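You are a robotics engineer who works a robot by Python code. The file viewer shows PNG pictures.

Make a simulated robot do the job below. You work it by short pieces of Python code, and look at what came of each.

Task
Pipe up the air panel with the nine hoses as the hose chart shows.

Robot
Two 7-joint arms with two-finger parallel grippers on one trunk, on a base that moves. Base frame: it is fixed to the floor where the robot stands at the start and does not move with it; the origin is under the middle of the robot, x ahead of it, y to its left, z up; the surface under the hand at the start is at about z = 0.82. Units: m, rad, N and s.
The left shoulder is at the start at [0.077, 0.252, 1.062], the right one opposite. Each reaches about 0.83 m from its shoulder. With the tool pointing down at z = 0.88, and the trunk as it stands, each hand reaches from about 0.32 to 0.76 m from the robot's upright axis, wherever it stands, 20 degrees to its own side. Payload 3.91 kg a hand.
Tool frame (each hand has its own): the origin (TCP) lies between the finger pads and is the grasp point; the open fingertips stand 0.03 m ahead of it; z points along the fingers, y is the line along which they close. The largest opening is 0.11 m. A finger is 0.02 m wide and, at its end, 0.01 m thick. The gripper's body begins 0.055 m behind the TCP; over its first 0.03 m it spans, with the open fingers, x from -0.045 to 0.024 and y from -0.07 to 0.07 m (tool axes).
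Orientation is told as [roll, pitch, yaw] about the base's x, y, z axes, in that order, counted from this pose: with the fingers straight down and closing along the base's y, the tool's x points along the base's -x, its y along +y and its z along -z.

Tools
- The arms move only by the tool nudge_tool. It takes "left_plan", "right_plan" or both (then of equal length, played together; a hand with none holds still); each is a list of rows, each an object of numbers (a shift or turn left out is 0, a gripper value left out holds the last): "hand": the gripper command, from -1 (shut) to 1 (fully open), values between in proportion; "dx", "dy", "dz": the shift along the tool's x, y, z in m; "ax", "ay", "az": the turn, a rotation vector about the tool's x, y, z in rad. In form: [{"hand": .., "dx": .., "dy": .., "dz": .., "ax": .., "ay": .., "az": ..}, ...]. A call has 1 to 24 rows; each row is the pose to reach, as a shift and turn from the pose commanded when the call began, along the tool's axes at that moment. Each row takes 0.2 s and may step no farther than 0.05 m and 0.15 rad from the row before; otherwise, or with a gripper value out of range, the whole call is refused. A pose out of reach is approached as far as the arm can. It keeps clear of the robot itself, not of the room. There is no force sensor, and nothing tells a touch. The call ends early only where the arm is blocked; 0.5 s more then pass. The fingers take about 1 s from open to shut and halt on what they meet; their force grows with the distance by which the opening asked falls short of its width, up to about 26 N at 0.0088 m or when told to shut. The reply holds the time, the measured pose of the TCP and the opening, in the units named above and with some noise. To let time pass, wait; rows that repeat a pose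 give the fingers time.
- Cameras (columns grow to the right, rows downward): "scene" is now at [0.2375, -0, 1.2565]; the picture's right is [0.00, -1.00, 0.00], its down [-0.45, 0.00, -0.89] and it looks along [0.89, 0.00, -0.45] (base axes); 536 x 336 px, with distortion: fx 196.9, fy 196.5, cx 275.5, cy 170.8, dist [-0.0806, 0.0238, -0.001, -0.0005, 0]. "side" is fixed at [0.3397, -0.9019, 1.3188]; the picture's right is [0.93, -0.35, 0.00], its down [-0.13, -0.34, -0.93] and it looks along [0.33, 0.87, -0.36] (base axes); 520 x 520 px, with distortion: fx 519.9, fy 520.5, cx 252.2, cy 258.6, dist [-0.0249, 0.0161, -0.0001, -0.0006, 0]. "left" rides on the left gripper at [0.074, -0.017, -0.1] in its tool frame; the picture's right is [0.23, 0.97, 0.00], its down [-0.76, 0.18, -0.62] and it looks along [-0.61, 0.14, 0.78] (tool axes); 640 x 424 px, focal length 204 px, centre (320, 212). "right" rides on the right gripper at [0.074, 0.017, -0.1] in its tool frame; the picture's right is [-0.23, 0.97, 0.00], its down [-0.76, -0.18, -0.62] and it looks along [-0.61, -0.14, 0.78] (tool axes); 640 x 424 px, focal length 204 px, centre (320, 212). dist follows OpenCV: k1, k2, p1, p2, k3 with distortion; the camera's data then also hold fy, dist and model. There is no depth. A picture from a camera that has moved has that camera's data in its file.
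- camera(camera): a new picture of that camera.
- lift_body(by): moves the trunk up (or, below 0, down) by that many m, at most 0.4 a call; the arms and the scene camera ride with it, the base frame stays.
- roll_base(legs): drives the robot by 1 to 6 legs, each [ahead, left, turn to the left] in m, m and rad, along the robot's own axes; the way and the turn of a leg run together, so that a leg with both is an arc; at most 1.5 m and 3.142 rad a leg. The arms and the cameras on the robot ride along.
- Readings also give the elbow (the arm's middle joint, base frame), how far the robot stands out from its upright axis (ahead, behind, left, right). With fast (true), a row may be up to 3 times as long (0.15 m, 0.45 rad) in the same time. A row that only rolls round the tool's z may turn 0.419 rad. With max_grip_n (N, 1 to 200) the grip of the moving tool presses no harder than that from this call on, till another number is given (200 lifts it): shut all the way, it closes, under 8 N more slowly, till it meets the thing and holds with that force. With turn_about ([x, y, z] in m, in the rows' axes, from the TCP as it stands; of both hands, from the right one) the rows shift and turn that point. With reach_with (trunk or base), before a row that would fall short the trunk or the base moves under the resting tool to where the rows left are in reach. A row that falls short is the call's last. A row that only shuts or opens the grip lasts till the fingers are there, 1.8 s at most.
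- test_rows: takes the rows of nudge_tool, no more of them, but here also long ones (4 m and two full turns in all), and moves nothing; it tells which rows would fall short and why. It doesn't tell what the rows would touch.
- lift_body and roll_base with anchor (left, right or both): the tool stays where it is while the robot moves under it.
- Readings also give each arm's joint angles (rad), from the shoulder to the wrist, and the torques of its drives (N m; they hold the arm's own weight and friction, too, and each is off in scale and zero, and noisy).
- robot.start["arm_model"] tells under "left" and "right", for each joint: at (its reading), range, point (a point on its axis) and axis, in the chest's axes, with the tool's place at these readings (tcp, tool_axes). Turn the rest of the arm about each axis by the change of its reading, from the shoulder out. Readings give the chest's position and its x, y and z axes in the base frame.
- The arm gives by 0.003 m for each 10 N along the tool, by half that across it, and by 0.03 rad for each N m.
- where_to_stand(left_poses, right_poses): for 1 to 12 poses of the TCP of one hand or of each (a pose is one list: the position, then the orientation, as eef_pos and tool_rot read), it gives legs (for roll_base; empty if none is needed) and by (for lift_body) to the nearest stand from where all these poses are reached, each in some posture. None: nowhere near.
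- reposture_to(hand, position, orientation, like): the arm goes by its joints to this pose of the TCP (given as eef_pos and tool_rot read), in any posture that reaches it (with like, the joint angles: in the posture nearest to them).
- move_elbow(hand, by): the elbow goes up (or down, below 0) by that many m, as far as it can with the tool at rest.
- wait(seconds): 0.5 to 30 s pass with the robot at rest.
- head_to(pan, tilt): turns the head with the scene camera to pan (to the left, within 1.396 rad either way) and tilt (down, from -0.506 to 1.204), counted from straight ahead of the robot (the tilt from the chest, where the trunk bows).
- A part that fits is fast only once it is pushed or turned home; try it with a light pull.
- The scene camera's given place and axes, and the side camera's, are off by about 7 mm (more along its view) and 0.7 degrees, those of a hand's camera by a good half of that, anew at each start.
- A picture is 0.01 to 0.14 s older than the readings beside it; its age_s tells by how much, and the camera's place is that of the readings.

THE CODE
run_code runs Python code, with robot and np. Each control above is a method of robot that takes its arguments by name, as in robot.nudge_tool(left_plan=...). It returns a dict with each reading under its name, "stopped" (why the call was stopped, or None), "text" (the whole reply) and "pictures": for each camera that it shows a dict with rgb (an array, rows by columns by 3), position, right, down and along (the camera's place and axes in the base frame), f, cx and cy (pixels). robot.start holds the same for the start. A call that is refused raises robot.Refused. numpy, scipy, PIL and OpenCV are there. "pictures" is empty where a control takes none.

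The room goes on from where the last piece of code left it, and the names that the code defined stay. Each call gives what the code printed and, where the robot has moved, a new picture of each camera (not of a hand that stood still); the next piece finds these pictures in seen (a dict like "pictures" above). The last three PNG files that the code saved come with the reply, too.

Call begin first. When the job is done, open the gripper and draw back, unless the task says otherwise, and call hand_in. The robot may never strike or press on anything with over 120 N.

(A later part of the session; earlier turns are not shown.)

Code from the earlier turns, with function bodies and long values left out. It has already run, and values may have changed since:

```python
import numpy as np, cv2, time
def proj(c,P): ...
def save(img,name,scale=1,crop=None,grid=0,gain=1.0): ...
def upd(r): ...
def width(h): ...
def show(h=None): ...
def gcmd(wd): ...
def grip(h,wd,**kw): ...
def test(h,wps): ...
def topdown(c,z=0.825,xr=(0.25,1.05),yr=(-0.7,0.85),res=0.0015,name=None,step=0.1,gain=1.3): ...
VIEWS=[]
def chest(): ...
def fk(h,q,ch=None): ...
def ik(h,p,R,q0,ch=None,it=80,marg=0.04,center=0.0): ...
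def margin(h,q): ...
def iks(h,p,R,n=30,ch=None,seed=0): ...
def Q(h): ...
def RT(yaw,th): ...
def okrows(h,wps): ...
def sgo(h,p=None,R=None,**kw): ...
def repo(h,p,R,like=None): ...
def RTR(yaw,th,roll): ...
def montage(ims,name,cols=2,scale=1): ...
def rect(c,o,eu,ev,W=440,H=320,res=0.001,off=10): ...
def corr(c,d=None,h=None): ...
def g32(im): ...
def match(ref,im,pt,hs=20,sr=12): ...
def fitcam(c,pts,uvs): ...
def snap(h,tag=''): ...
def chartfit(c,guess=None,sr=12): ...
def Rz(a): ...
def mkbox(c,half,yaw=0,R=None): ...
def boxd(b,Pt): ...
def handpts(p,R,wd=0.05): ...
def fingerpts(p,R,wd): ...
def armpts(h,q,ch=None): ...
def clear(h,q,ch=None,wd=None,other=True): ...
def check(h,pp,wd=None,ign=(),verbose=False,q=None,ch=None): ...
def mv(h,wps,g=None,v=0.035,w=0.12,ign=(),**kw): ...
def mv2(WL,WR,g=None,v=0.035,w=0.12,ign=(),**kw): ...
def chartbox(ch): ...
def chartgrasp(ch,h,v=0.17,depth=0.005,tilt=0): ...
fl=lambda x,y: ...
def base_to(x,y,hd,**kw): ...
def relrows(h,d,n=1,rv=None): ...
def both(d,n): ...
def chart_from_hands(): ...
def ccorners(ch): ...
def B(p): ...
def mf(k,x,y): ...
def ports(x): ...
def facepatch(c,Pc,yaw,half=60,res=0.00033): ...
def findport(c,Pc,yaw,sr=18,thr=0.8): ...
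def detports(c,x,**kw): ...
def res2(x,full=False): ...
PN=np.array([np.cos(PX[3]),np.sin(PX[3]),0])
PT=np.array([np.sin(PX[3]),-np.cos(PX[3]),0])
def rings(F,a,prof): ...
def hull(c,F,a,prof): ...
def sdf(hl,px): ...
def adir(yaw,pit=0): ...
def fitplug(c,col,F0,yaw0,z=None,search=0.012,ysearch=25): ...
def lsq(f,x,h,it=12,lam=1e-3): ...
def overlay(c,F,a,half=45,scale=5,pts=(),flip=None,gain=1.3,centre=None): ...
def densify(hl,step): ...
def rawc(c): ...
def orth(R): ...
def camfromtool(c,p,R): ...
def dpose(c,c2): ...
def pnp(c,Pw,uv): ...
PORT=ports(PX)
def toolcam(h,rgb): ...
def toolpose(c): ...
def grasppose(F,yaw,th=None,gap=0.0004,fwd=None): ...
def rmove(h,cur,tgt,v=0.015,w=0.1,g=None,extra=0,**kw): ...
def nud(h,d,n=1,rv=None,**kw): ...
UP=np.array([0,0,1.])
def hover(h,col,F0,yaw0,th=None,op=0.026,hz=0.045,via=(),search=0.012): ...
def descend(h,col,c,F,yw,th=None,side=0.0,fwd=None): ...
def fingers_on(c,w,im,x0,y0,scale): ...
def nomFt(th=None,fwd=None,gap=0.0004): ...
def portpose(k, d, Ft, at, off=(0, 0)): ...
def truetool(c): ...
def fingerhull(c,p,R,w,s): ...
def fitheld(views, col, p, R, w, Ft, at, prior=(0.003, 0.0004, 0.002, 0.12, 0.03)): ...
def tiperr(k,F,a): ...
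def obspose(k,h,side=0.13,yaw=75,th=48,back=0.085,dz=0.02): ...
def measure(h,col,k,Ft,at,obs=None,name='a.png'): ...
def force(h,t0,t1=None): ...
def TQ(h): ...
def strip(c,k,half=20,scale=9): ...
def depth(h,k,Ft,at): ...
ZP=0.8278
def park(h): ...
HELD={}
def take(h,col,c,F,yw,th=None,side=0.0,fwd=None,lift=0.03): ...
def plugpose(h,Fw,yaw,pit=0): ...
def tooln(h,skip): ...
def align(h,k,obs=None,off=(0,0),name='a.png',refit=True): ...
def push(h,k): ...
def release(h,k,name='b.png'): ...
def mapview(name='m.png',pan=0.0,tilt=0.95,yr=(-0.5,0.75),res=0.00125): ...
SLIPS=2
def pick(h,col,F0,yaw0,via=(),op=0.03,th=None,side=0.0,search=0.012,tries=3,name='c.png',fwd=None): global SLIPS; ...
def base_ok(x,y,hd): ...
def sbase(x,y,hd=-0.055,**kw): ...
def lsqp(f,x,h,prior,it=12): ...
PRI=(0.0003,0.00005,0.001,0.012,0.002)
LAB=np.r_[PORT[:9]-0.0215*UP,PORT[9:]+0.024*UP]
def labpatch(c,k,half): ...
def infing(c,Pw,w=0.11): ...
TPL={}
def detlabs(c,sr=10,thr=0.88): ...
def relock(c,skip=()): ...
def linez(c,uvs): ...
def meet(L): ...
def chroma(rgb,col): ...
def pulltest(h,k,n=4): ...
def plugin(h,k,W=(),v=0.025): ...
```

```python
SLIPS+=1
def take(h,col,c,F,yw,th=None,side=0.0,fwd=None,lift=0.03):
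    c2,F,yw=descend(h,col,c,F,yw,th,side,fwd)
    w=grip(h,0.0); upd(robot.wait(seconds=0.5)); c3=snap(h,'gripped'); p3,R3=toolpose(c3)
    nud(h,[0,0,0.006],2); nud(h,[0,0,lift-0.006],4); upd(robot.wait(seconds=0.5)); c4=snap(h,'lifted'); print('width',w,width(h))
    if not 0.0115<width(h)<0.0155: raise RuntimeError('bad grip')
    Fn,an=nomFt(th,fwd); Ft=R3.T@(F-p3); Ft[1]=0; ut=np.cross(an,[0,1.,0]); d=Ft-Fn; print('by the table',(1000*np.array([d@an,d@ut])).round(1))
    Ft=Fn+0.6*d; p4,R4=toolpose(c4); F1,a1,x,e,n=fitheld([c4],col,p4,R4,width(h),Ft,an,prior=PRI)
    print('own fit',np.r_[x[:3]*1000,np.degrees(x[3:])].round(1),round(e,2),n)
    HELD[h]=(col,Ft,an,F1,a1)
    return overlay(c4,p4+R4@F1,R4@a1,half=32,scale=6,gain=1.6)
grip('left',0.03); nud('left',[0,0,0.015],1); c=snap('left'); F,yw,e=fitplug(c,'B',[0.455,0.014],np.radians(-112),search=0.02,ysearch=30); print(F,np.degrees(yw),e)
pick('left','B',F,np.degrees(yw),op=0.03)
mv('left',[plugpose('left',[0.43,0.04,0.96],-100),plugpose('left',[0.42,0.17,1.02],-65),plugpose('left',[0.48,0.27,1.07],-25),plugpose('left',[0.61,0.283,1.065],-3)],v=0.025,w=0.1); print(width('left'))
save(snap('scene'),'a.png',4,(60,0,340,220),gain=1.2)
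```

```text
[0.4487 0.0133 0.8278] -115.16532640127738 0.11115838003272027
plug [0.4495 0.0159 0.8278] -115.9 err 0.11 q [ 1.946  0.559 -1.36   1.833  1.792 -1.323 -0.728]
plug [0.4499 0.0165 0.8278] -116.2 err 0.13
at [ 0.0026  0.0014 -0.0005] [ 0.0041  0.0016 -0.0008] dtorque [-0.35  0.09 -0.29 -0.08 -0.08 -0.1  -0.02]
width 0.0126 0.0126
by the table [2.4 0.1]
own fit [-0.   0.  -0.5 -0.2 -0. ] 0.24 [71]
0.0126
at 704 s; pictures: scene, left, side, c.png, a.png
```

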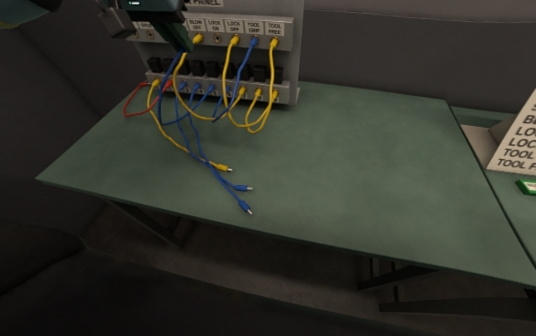

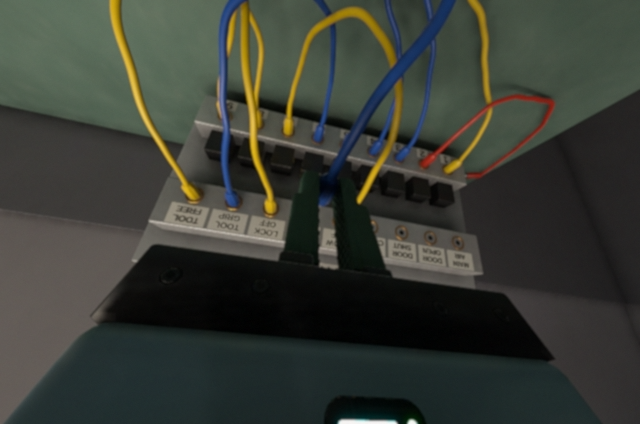

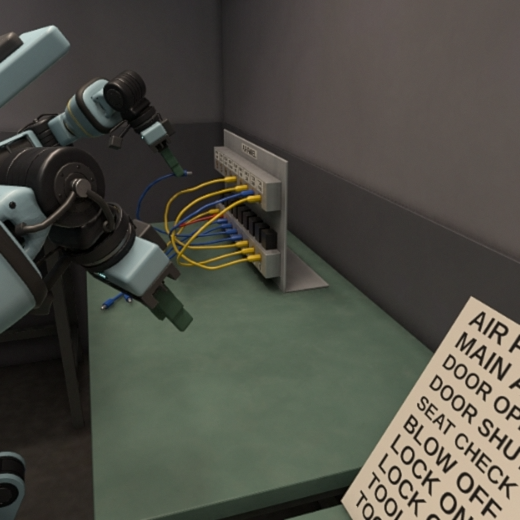

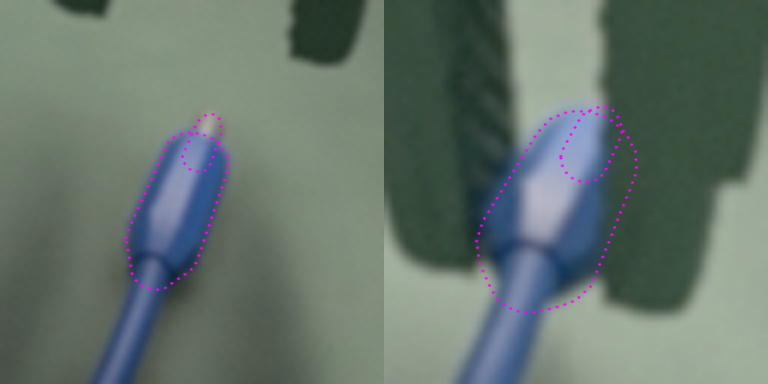

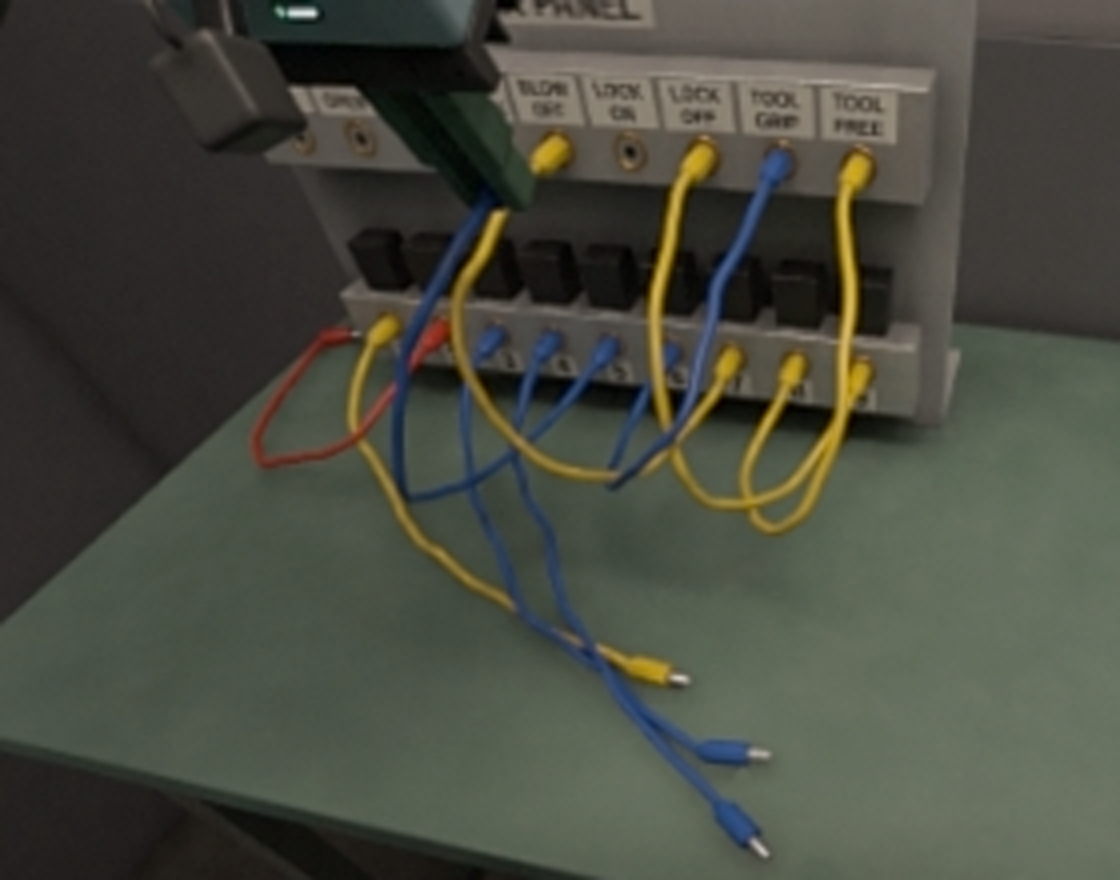

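```python
sbase(0.05,0.03)
plugin('left',14)
```

```text
base [0.0557, 0.0266, -0.045] None head pan, tilt: [0.201, 0.949]
own fit [ 0.  -0.  -0.4 -0.2 -0. ] 0.21 [71]
tip mm (in,right,up) [-12.6  -0.5  -0.9] lock (4, 0)
tip mm (in,right,up) [-4.7  0.4  0.9] lock (4, 0)
tip mm (in,right,up) [-4.  -0.2  0.1]
HOME ['0.0:-4.0/0N', '3.0:-3.0/1N', '6.0:0.5/1N', '9.0:2.1/4N', '12.0:4.9/5N', '15.0:7.0/7N', '18.0:7.5/13N', '21.0:11.3/12N', '24.0:12.1/16N', '27.0:11.9/23N', '16.9:12.6/-2N', '15.4:12.6/-6N'] side [-0.4 -0.1] w 0.0126
at 718 s; pictures: scene, right, left, side, a.png, b.png
```

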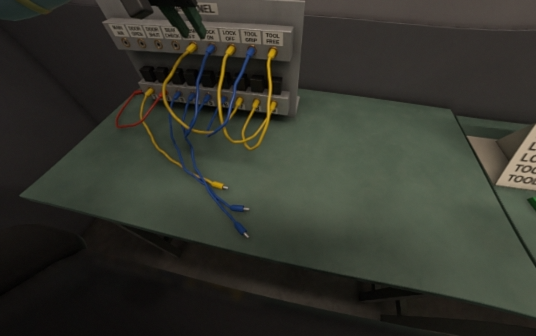

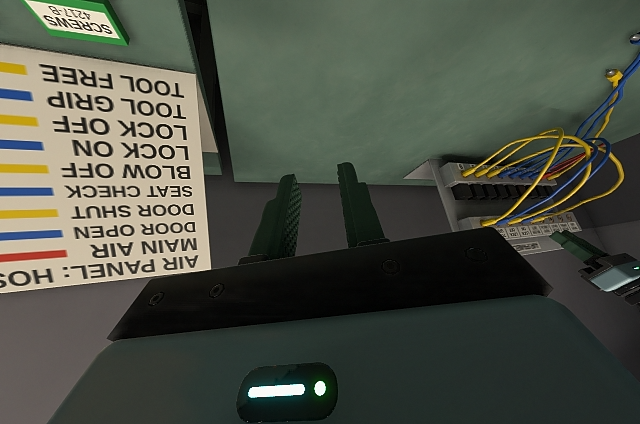

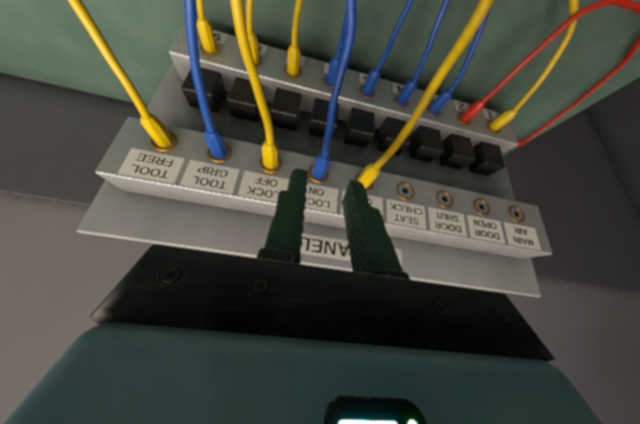

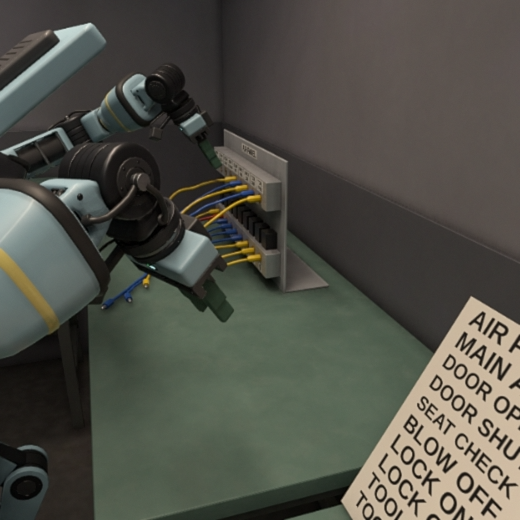

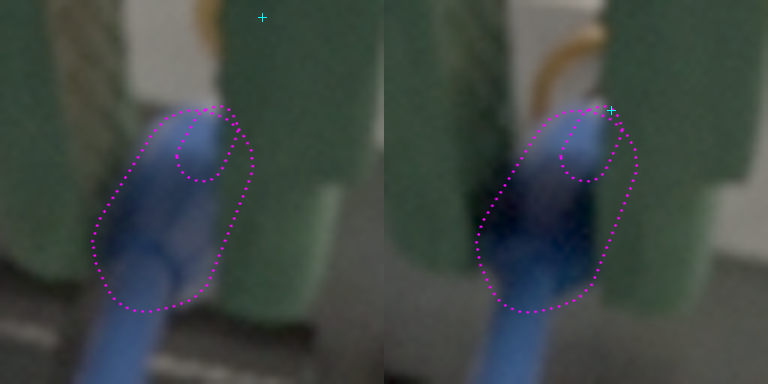

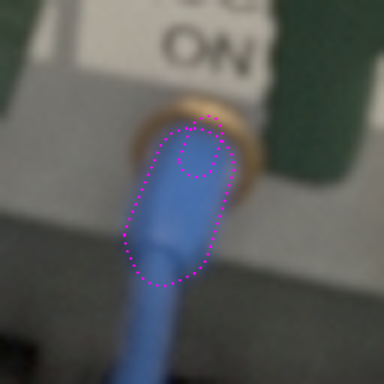

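```python
mv('left',(np.array([0.56,0.30,1.14]),RT(-30,30)))
sbase(0.0,0.12)
pick('left','B',[0.386,0.131],-135,via=[(np.array([0.44,0.24,1.12]),RT(-70,30)),(np.array([0.39,0.14,1.03]),RT(-120,30)),(np.array([0.395,0.14,0.94]),RT(-133,30))],op=0.03)
mv('left',[plugpose('left',[0.39,0.19,0.95],-120),plugpose('left',[0.40,0.31,1.0],-80),plugpose('left',[0.46,0.44,1.05],-35),plugpose('left',[0.60,0.483,1.06],-3)],v=0.025,w=0.1); print(width('left'))
save(snap('scene'),'a.png',4,(60,0,340,220),gain=1.2)
```

```text
base [-0.0017, 0.1169, -0.043] None head pan, tilt: [0.201, 0.949]
plug [0.3825 0.133  0.8278] -126.5 err 0.08 q [ 1.845  0.555 -1.271  1.916  1.834 -1.494 -0.972]
plug [0.3817 0.1317 0.8278] -126.8 err 0.09
at [-0.0011  0.0015 -0.0011] [ 0.0004  0.0018 -0.0002] dtorque [ 0.05  0.04 -0.55  0.33 -0.12  0.09  0.06]
width 0.0127 0.0128
by the table [0.6 1.1]
own fit [-0.  -0.  -0.9 -0.3 -0. ] 0.15 [76]
0.0128
at 738 s; pictures: scene, right, left, side, c.png, a.png
```

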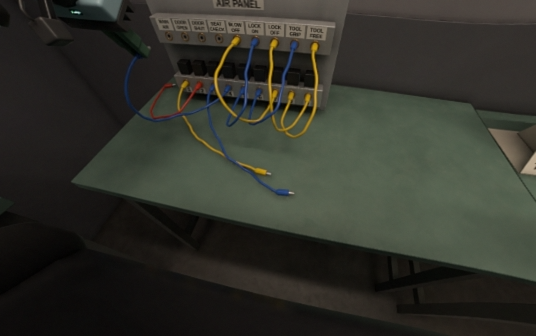

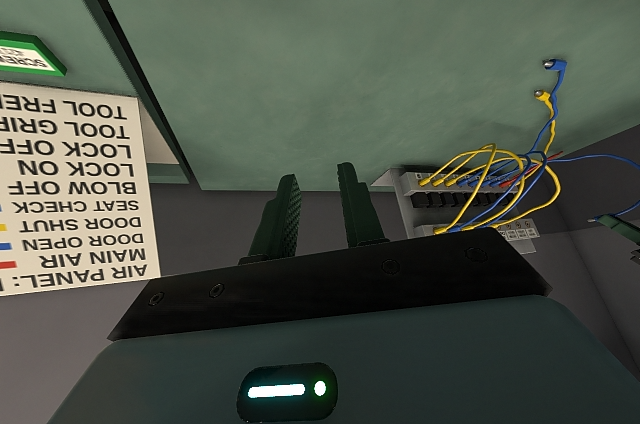

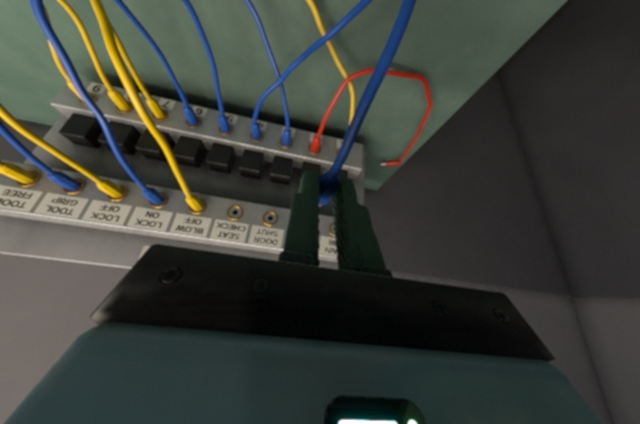

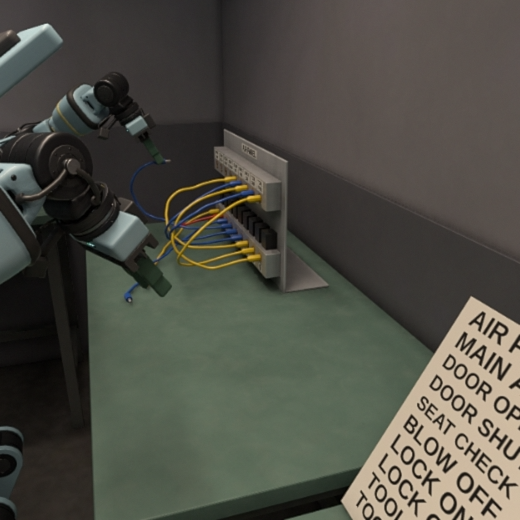

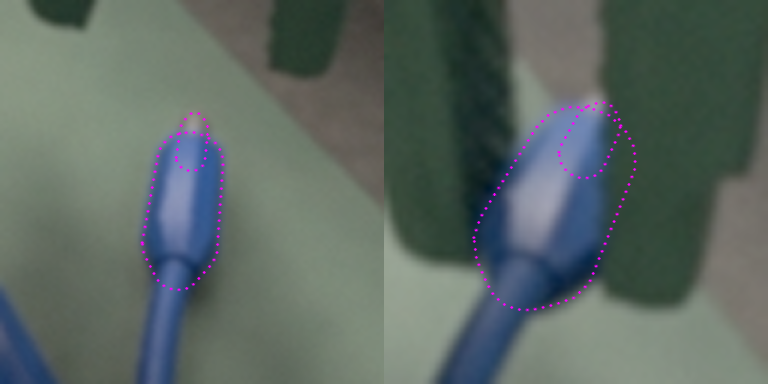

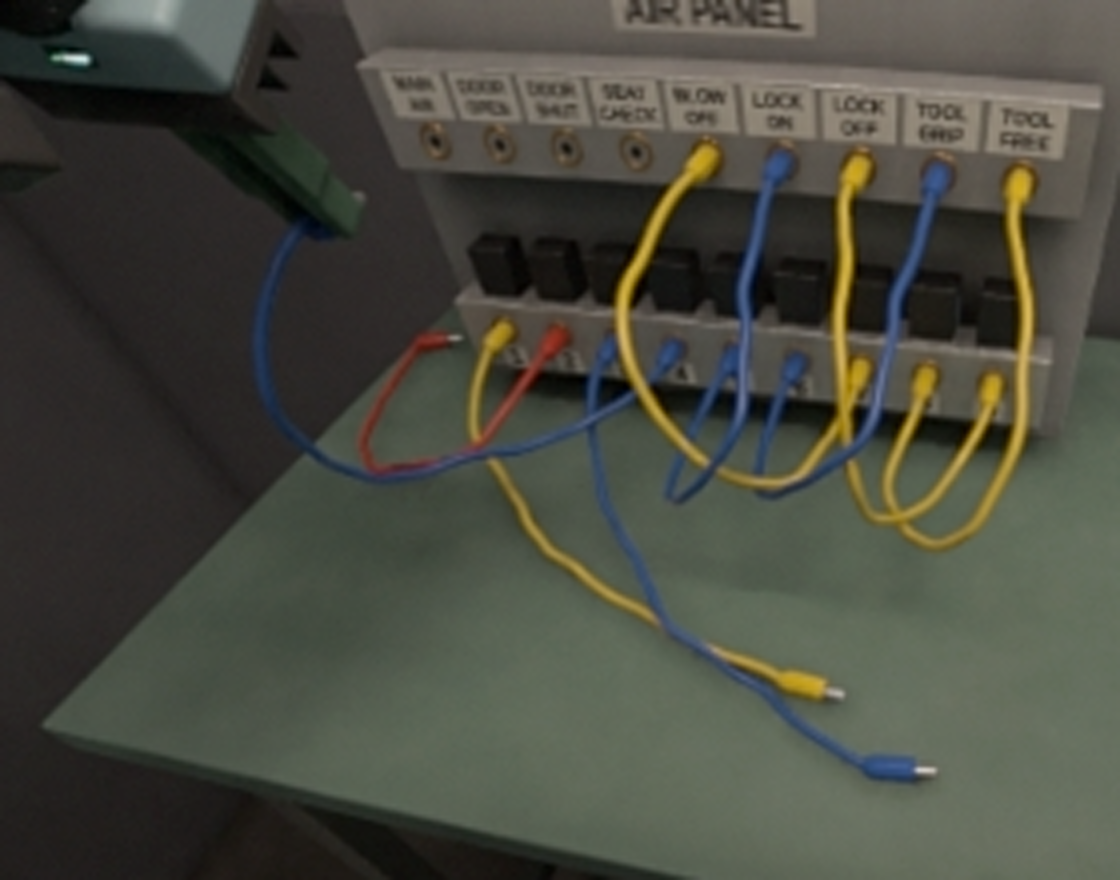

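```python
sbase(0.06,0.13)
ok=plugin('left',10)
if ok:
    mv('left',(np.array([0.56,0.45,1.14]),RT(-20,30)))
    sbase(0.0,0.12)
    pick('left','B',[0.438,0.146],-88,via=[(np.array([0.44,0.28,1.12]),RT(-60,30)),(np.array([0.42,0.16,1.03]),RT(-88,30)),(np.array([0.435,0.16,0.94]),RT(-88,30))],op=0.03)
    mv('left',[plugpose('left',[0.42,0.20,0.96],-85),plugpose('left',[0.43,0.30,1.02],-55),plugpose('left',[0.49,0.375,1.07],-20),plugpose('left',[0.61,0.382,1.065],-3)],v=0.025,w=0.1); print(width('left'))
```

```text
base [0.0552, 0.1304, -0.054] None head pan, tilt: [0.201, 0.949]
own fit [ 0.  -0.  -0.9 -0.2 -0. ] 0.13 [76]
tip mm (in,right,up) [-11.5  -0.9   0.7] lock (2, 0)
tip mm (in,right,up) [-2.6  0.1 -0.7] lock (2, 0)
tip mm (in,right,up) [-3.1  0.2 -0.1]
HOME ['0.0:-3.1/0N', '3.0:0.2/1N', '6.0:2.3/3N', '9.0:3.5/7N', '12.0:6.7/6N', '15.0:7.9/11N', '18.0:11.4/11N', '21.0:12.9/15N', '24.0:12.9/20N', '27.0:13.1/27N', '17.2:13.7/-0N', '15.7:13.7/-2N', '14.2:13.7/-5N'] side [-0.1  1. ] w 0.0128
base [0.0012, 0.1226, -0.056] None head pan, tilt: [0.201, 0.949]
plug [0.4354 0.1473 0.8278] -86.3 err 0.08 q [ 1.696  0.716 -1.145  2.142  1.452 -1.332 -0.143]
plug [0.4348 0.1487 0.8278] -86.2 err 0.1
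at [-0.0014 -0.0003 -0.0004] [ 0.0013  0.0003 -0.0009] dtorque [-1.03  0.85 -0.42 -0.92 -0.18 -0.13 -0.11]
width 0.0127 0.0126
by the table [0.1 0.5]
own fit [ 0.  -0.   0.  -0.2 -0. ] 0.19 [72]
0.0126
at 770 s; pictures: scene, left, side, a.png, b.png, c.png
```

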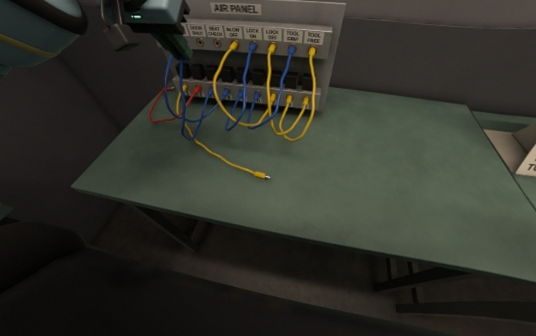

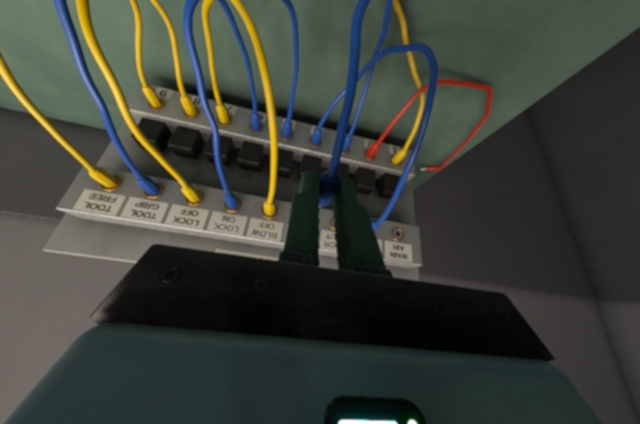

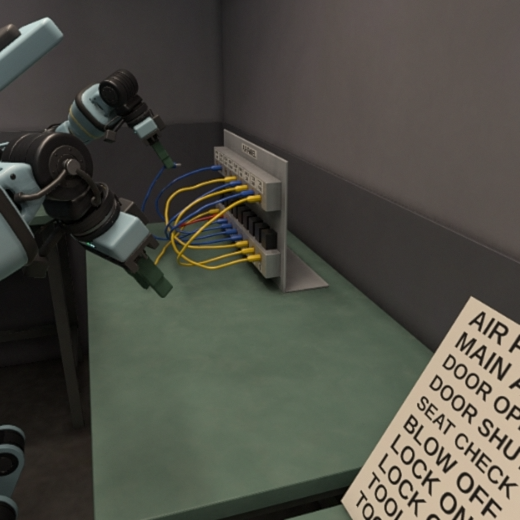

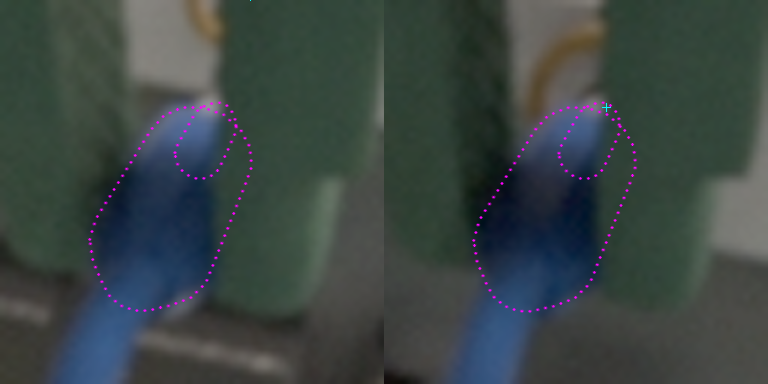

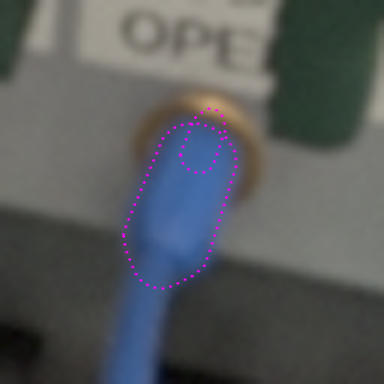

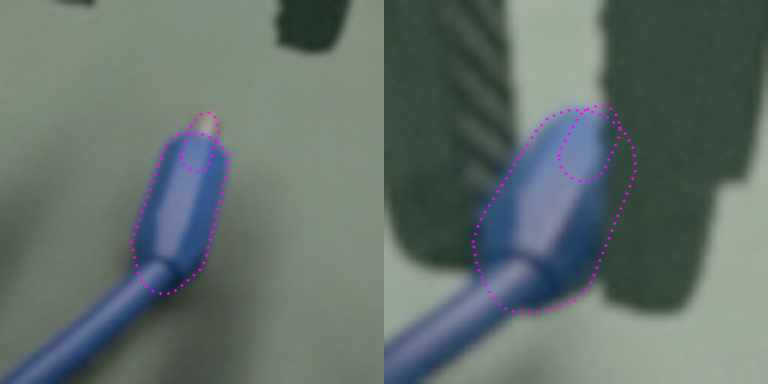

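```python
sbase(0.055,0.12)
ok=plugin('left',12)
if ok:
    mv('left',(np.array([0.60,0.48,1.13]),RT(-10,30)))
    sbase(0.12,0.20)
    mv('left',[(np.array([0.66,0.66,1.06]),RT(-10,30)),(np.array([0.77,0.67,0.93]),RT(-20,25))],g=gcmd(0.05))
    c=snap('left'); topdown(c,z=0.827,xr=(0.6,1.0),yr=(0.45,0.8),res=0.0006,step=0.05,name='c.png',gain=1.6); show('left')
```

```text
base [0.0583, 0.1155, -0.053] None head pan, tilt: [0.201, 0.949]
own fit [-0.  -0.  -0.2  0.1  0. ] 0.16 [72]
tip mm (in,right,up) [-11.7   2.2   0.4] lock (1, 0)
tip mm (in,right,up) [-2.2 -1.2 -0.9] lock (1, 0)
tip mm (in,right,up) [-1.5 -1.4 -0.5]
HOME ['0.0:-1.5/0N', '3.0:0.9/1N', '6.0:3.4/4N', '9.0:6.1/4N', '12.0:7.1/8N', '15.0:8.3/12N', '18.0:13.0/11N', '21.0:13.5/15N', '24.0:12.8/22N', '15.3:12.8/5N', '13.8:13.0/-0N', '12.3:12.8/-3N', '10.8:12.4/-7N'] side [-0.2  0.1] w 0.0126
base [0.1203, 0.1948, -0.054] None head pan, tilt: [0.201, 0.949]
left [0.7722, 0.6707, 0.9276] [-0.004, -0.433, -0.353] w 0.0496 q [1.745, 1.08, -0.942, 1.272, 1.4, -1.379, -0.188] elbow [0.3959, 0.7194, 1.0354]
at 789 s; pictures: scene, right, left, side, a.png, b.png, c.png
```

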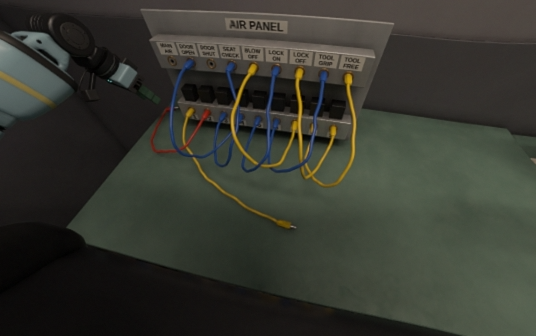

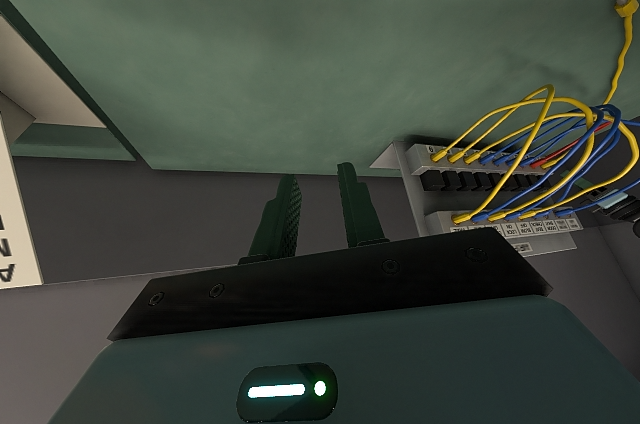

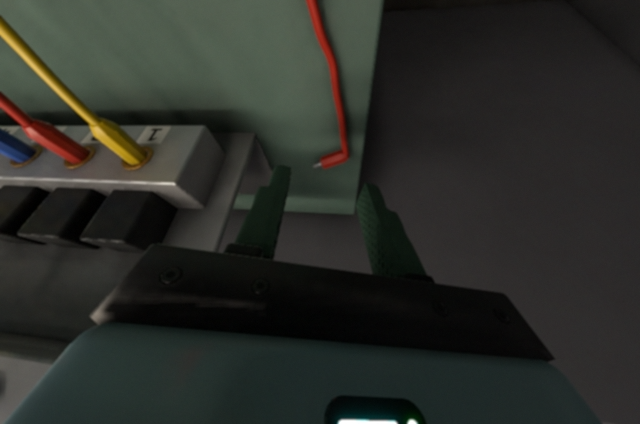

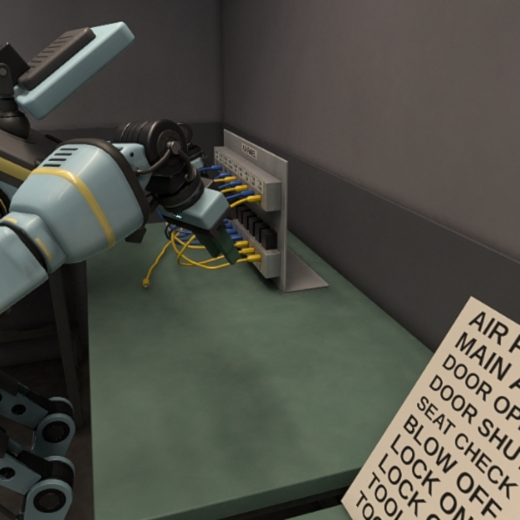

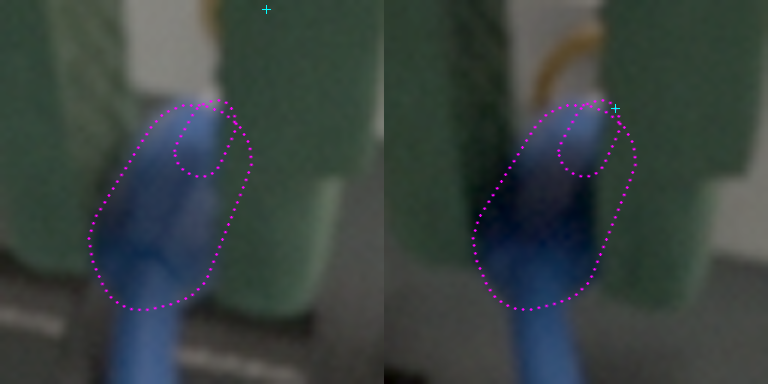

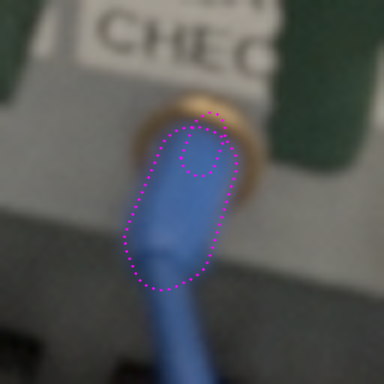

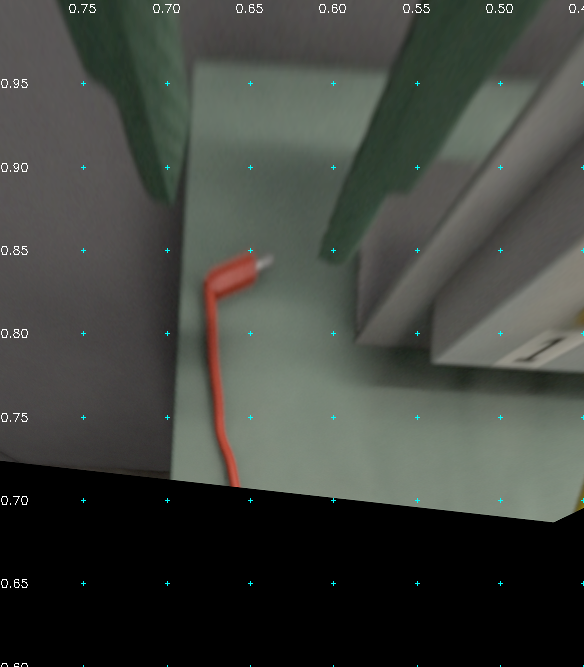

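```python
mv('left',(np.array([0.76,0.64,0.97]),RT(-30,30)))
mv('right',(B([0.44,-0.36,1.10]),RT(25,35)))
nud('left',[-0.03,-0.02,0.0],2)
sbase(0.135,0.31)
p,R=grasppose(np.array([0.839,0.647,ZP]),np.radians(-65))
print(test('left',[(p+0.045*UP,R),(p,R)])); check('left',[(p,R)],wd=0.03,verbose=True,ign=('fing-table',))
c,F,yw=hover('left','R',[0.839,0.647],-65,op=0.026); save(overlay(c,F,adir(yw),half=60,scale=4),'c.png'); show('left')
```

```text
base [0.1341, 0.313, -0.057] None head pan, tilt: [0.201, 0.949]
every row is in reach
left ik True margin 0.61 [ 1.73  0.76 -0.95  0.91  1.6  -1.39 -1.06] {'fing-table': 0.001, 'hand-panel': 0.049, 'fing-panel': 0.05, 'fing-foot': 0.05}
plug [0.8398 0.6486 0.8278] -65.9 err 0.2 q [ 1.782  0.77  -0.908  0.932  1.576 -1.489 -1.021]
left [0.8254, 0.6733, 0.8987] [-0.006, -0.528, -1.136] w 0.0257 q [1.782, 0.77, -0.908, 0.932, 1.576, -1.489, -1.021] elbow [0.4796, 0.7619, 1.019]
at 795 s; pictures: scene, right, left, side, c.png
```

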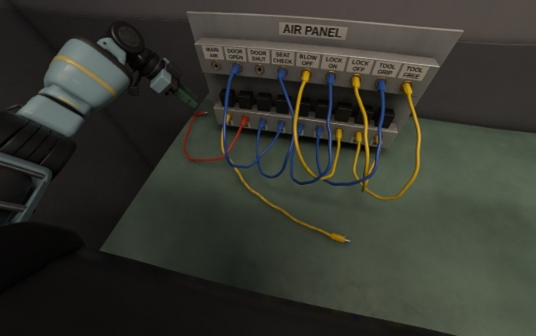

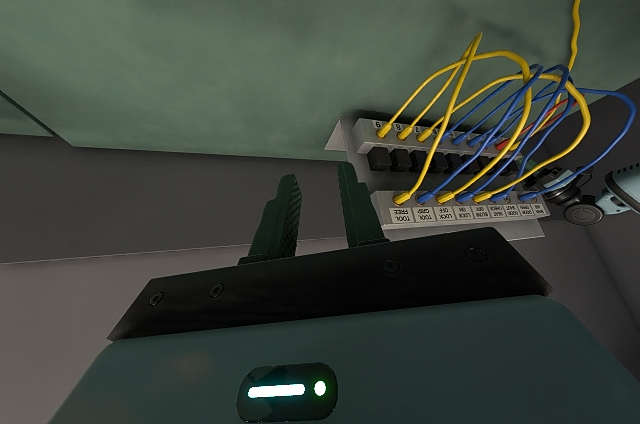

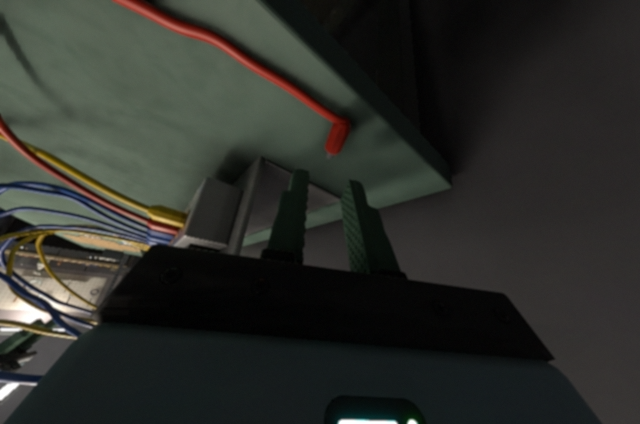

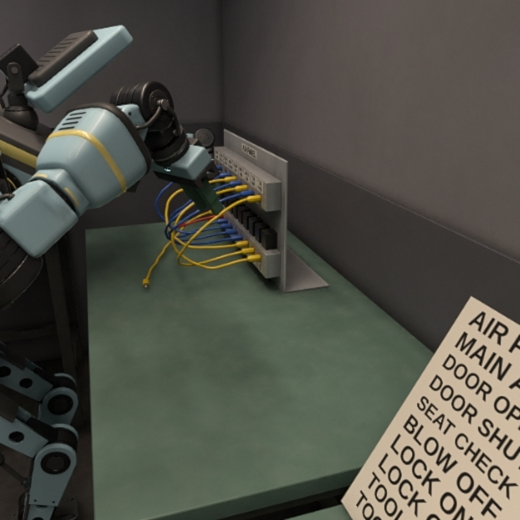

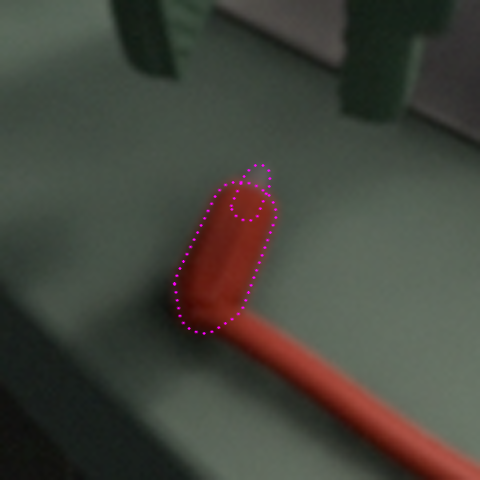

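```python
pick('left','R',F,np.degrees(yw),op=0.026)
mv('left',[plugpose('left',[0.80,0.66,0.90],-45),plugpose('left',[0.72,0.66,0.98],-15)],v=0.02,w=0.1); c1=snap('left')
sbase(0.09,0.22)
mv('left',[plugpose('left',[0.67,0.55,1.04],-5)],v=0.02,w=0.1); print(width('left')); c2=snap('left')
montage([c1['rgb'][:260][::-1,::-1],c2['rgb'][:260][::-1,::-1]],'a.png')
```

```text
plug [0.8391 0.6463 0.8278] -66.6 err 0.21 q [ 1.785  0.759 -0.913  0.916  1.566 -1.482 -1.038]
plug [0.8384 0.6476 0.8278] -64.7 err 0.23
at [ 0.0007  0.0012 -0.0001] [ 0.0022  0.0026 -0.001 ] dtorque [-0.29 -0.78  0.04 -0.57 -0.06 -0.06  0.  ]
width 0.0128 0.0127
by the table [ 0.6 -0. ]
own fit [ 0.  -0.   0.2  0.2  0. ] 0.31 [73]
base [0.087, 0.2214, -0.055] None head pan, tilt: [0.201, 0.949]
0.0127
at 807 s; pictures: scene, right, left, side, c.png, a.png
```

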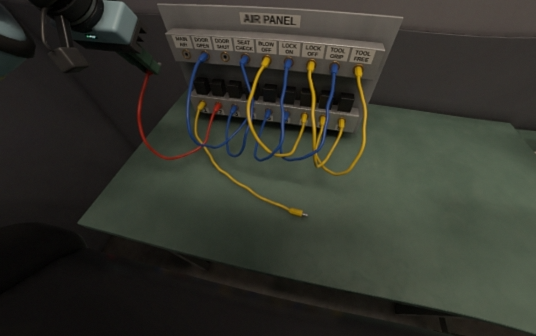

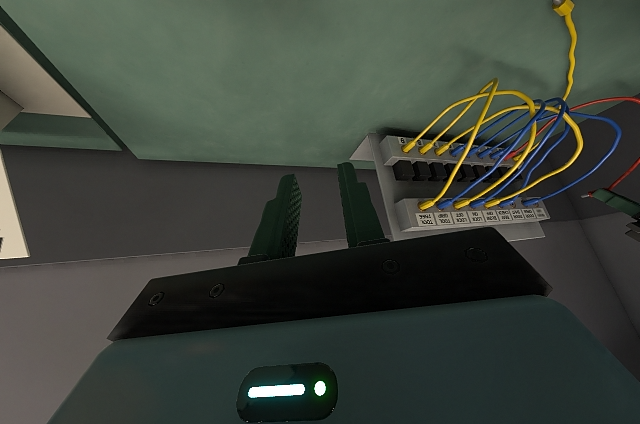

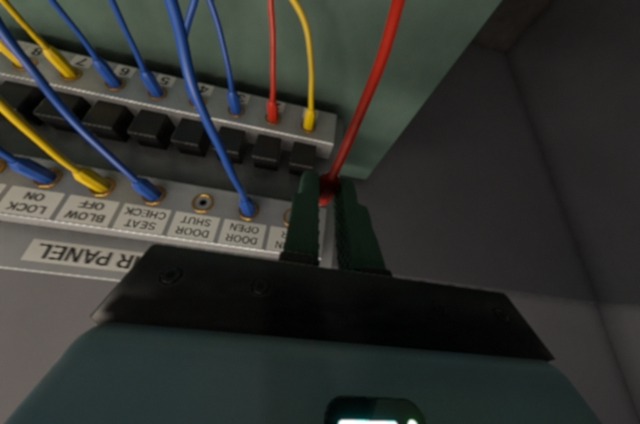

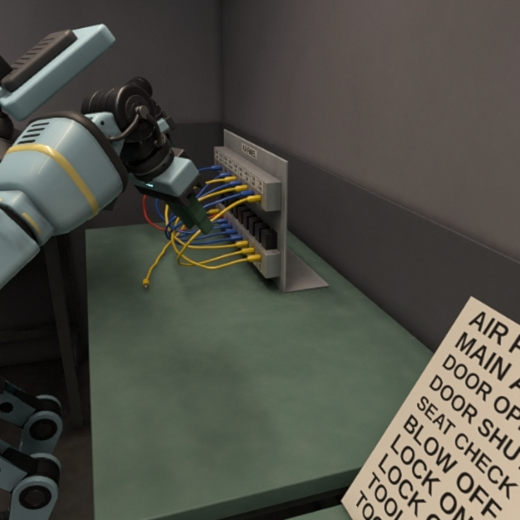

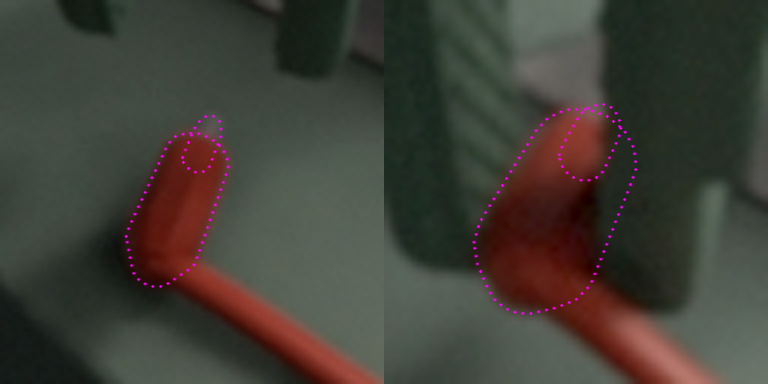

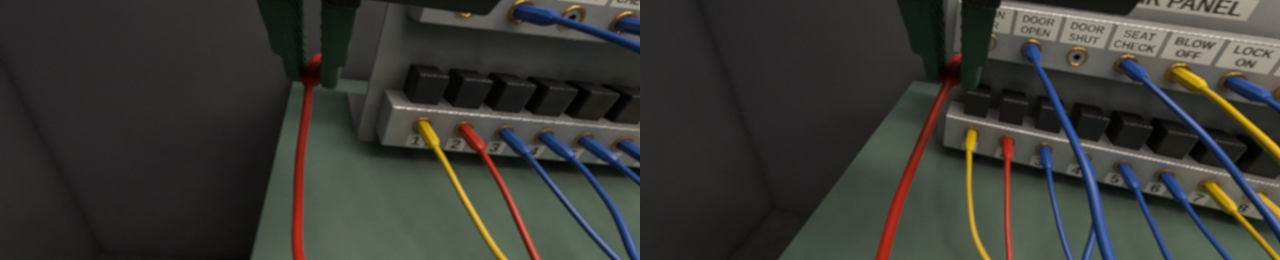

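```python
plugin('left',9)
```

```text
own fit [ 0.  -0.   0.2  0.  -0. ] 0.1 [72]
tip mm (in,right,up) [-10.9   1.5  -0.2] lock (1, 0)
tip mm (in,right,up) [-4.9 -0.9  1.2] lock (1, 0)
tip mm (in,right,up) [-5.  -0.5  0.9]
no landmarks seen
HOME ['0.0:-5.0/0N', '3.0:-1.1/0N', '6.0:2.2/-0N', '9.0:3.2/3N', '12.0:6.5/3N', '15.0:7.6/5N', '18.0:9.1/11N', '21.0:12.4/10N', '24.0:13.7/11N', '27.0:13.5/17N', '30.0:13.6/27N', '19.6:14.6/3N', '18.1:14.3/-1N', '16.6:15.0/-10N'] side [1.1 0.3] w 0.0127
at 820 s; pictures: scene, left, side, a.png, b.png
```

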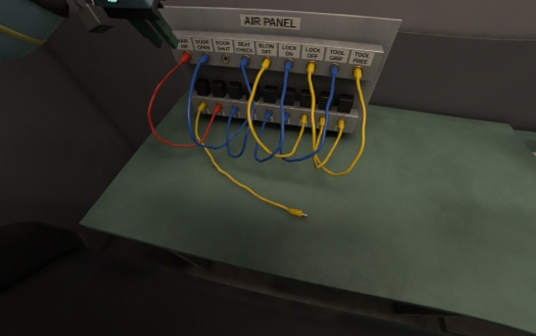

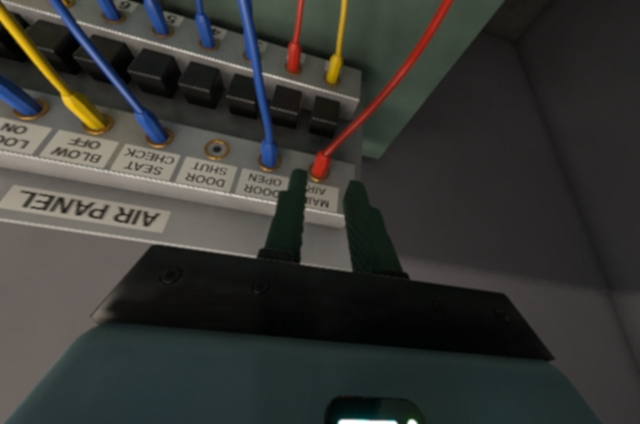

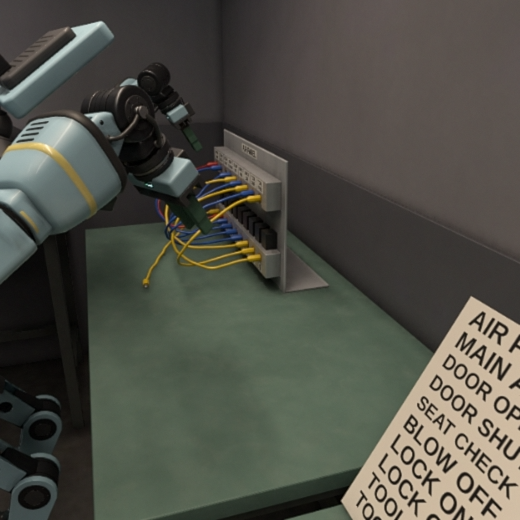

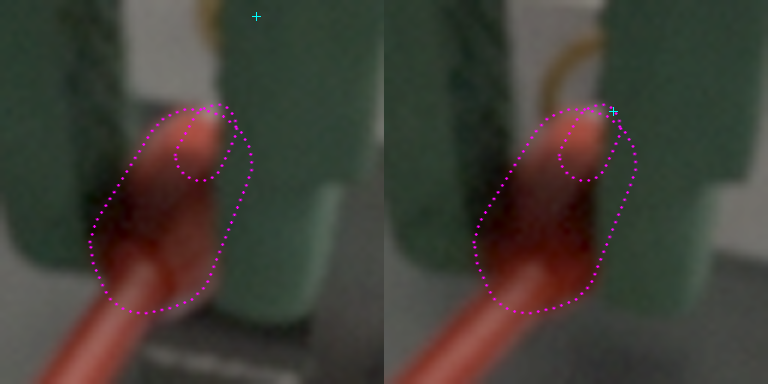

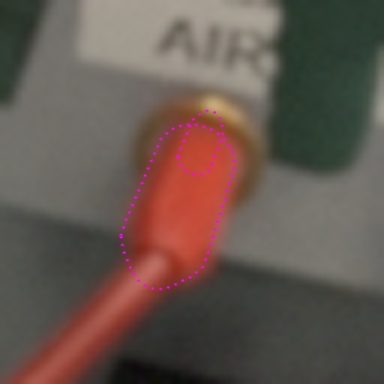

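```python
cands=[v for v in VIEWS if v['h'] in('left','right') and 'tp' in v and v['tp'][2]>1.08 and v['tp'][0]>0.64 and v['tp'][1]>0.05 and v['tp'][1]<0.5]
print(len(cands)); cl_=[relock(v) for v in cands]; cl_=[v for v in cl_ if 'lock' in v and v['lock'][0][0]>=3]; print(len(cl_))
ims=[]; LAB[9:]=PORT[9:]+0.027*UP
for k in range(9,18):
    best=None
    for c_ in cl_:
        cor=np.array([LAB[k]+a*PT+b*UP for a in(-.013,0,.013) for b in(-.012,0,.012)])
        if infing(c_,cor,0.029): continue
        u=proj(c_,cor); area=cv2.contourArea(cv2.convexHull(u.astype(np.float32)))
        if best is None or area>best[0]: best=(area,c_)
    if best: TPL[k]=labpatch(best[1],k,27); ims.append(np.repeat(TPL[k][...,None],3,2).astype(np.uint8))
print(list(TPL)); montage(ims,'d.png',9,2)
mv('left',(np.array([0.58,0.52,1.14]),RT(-20,30)))
sbase(0.0,0.14)
pick('left','Y',[0.487,0.209],-98,via=[(np.array([0.44,0.33,1.12]),RT(-60,30)),(np.array([0.42,0.21,1.03]),RT(-95,30)),(np.array([0.43,0.22,0.92]),RT(-98,30))],op=0.03)
mv('left',[plugpose('left',[0.43,0.22,0.90],-98),plugpose('left',[0.42,0.30,0.99],-70),plugpose('left',[0.48,0.41,1.07],-25),plugpose('left',[0.61,0.432,1.065],-3)],v=0.025,w=0.1); print(width('left'))
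```

```text
7
6
[0, 1, 2, 3, 4, 5, 6, 7, 8, 11, 12, 13, 14, 15, 16, 17]
base [0.0038, 0.1395, -0.054] None head pan, tilt: [0.201, 0.949]
plug [0.4829 0.2079 0.8278] -98.9 err 0.16 q [ 1.58   0.712 -0.949  1.913  1.569 -1.499 -0.592]
plug [0.4816 0.2073 0.8278] -98.7 err 0.15
at [ 0.0016 -0.0005 -0.0002] [ 0.0035  0.0006 -0.0009] dtorque [-0.88 -0.68 -0.91 -1.09 -0.36  0.02 -0.11]
width 0.0126 0.0126
by the table [-0.7  0.8]
own fit [-0.   0.  -0.6 -0.2 -0. ] 0.09 [73]
0.0126
at 838 s; pictures: scene, right, left, side, d.png, c.png
```

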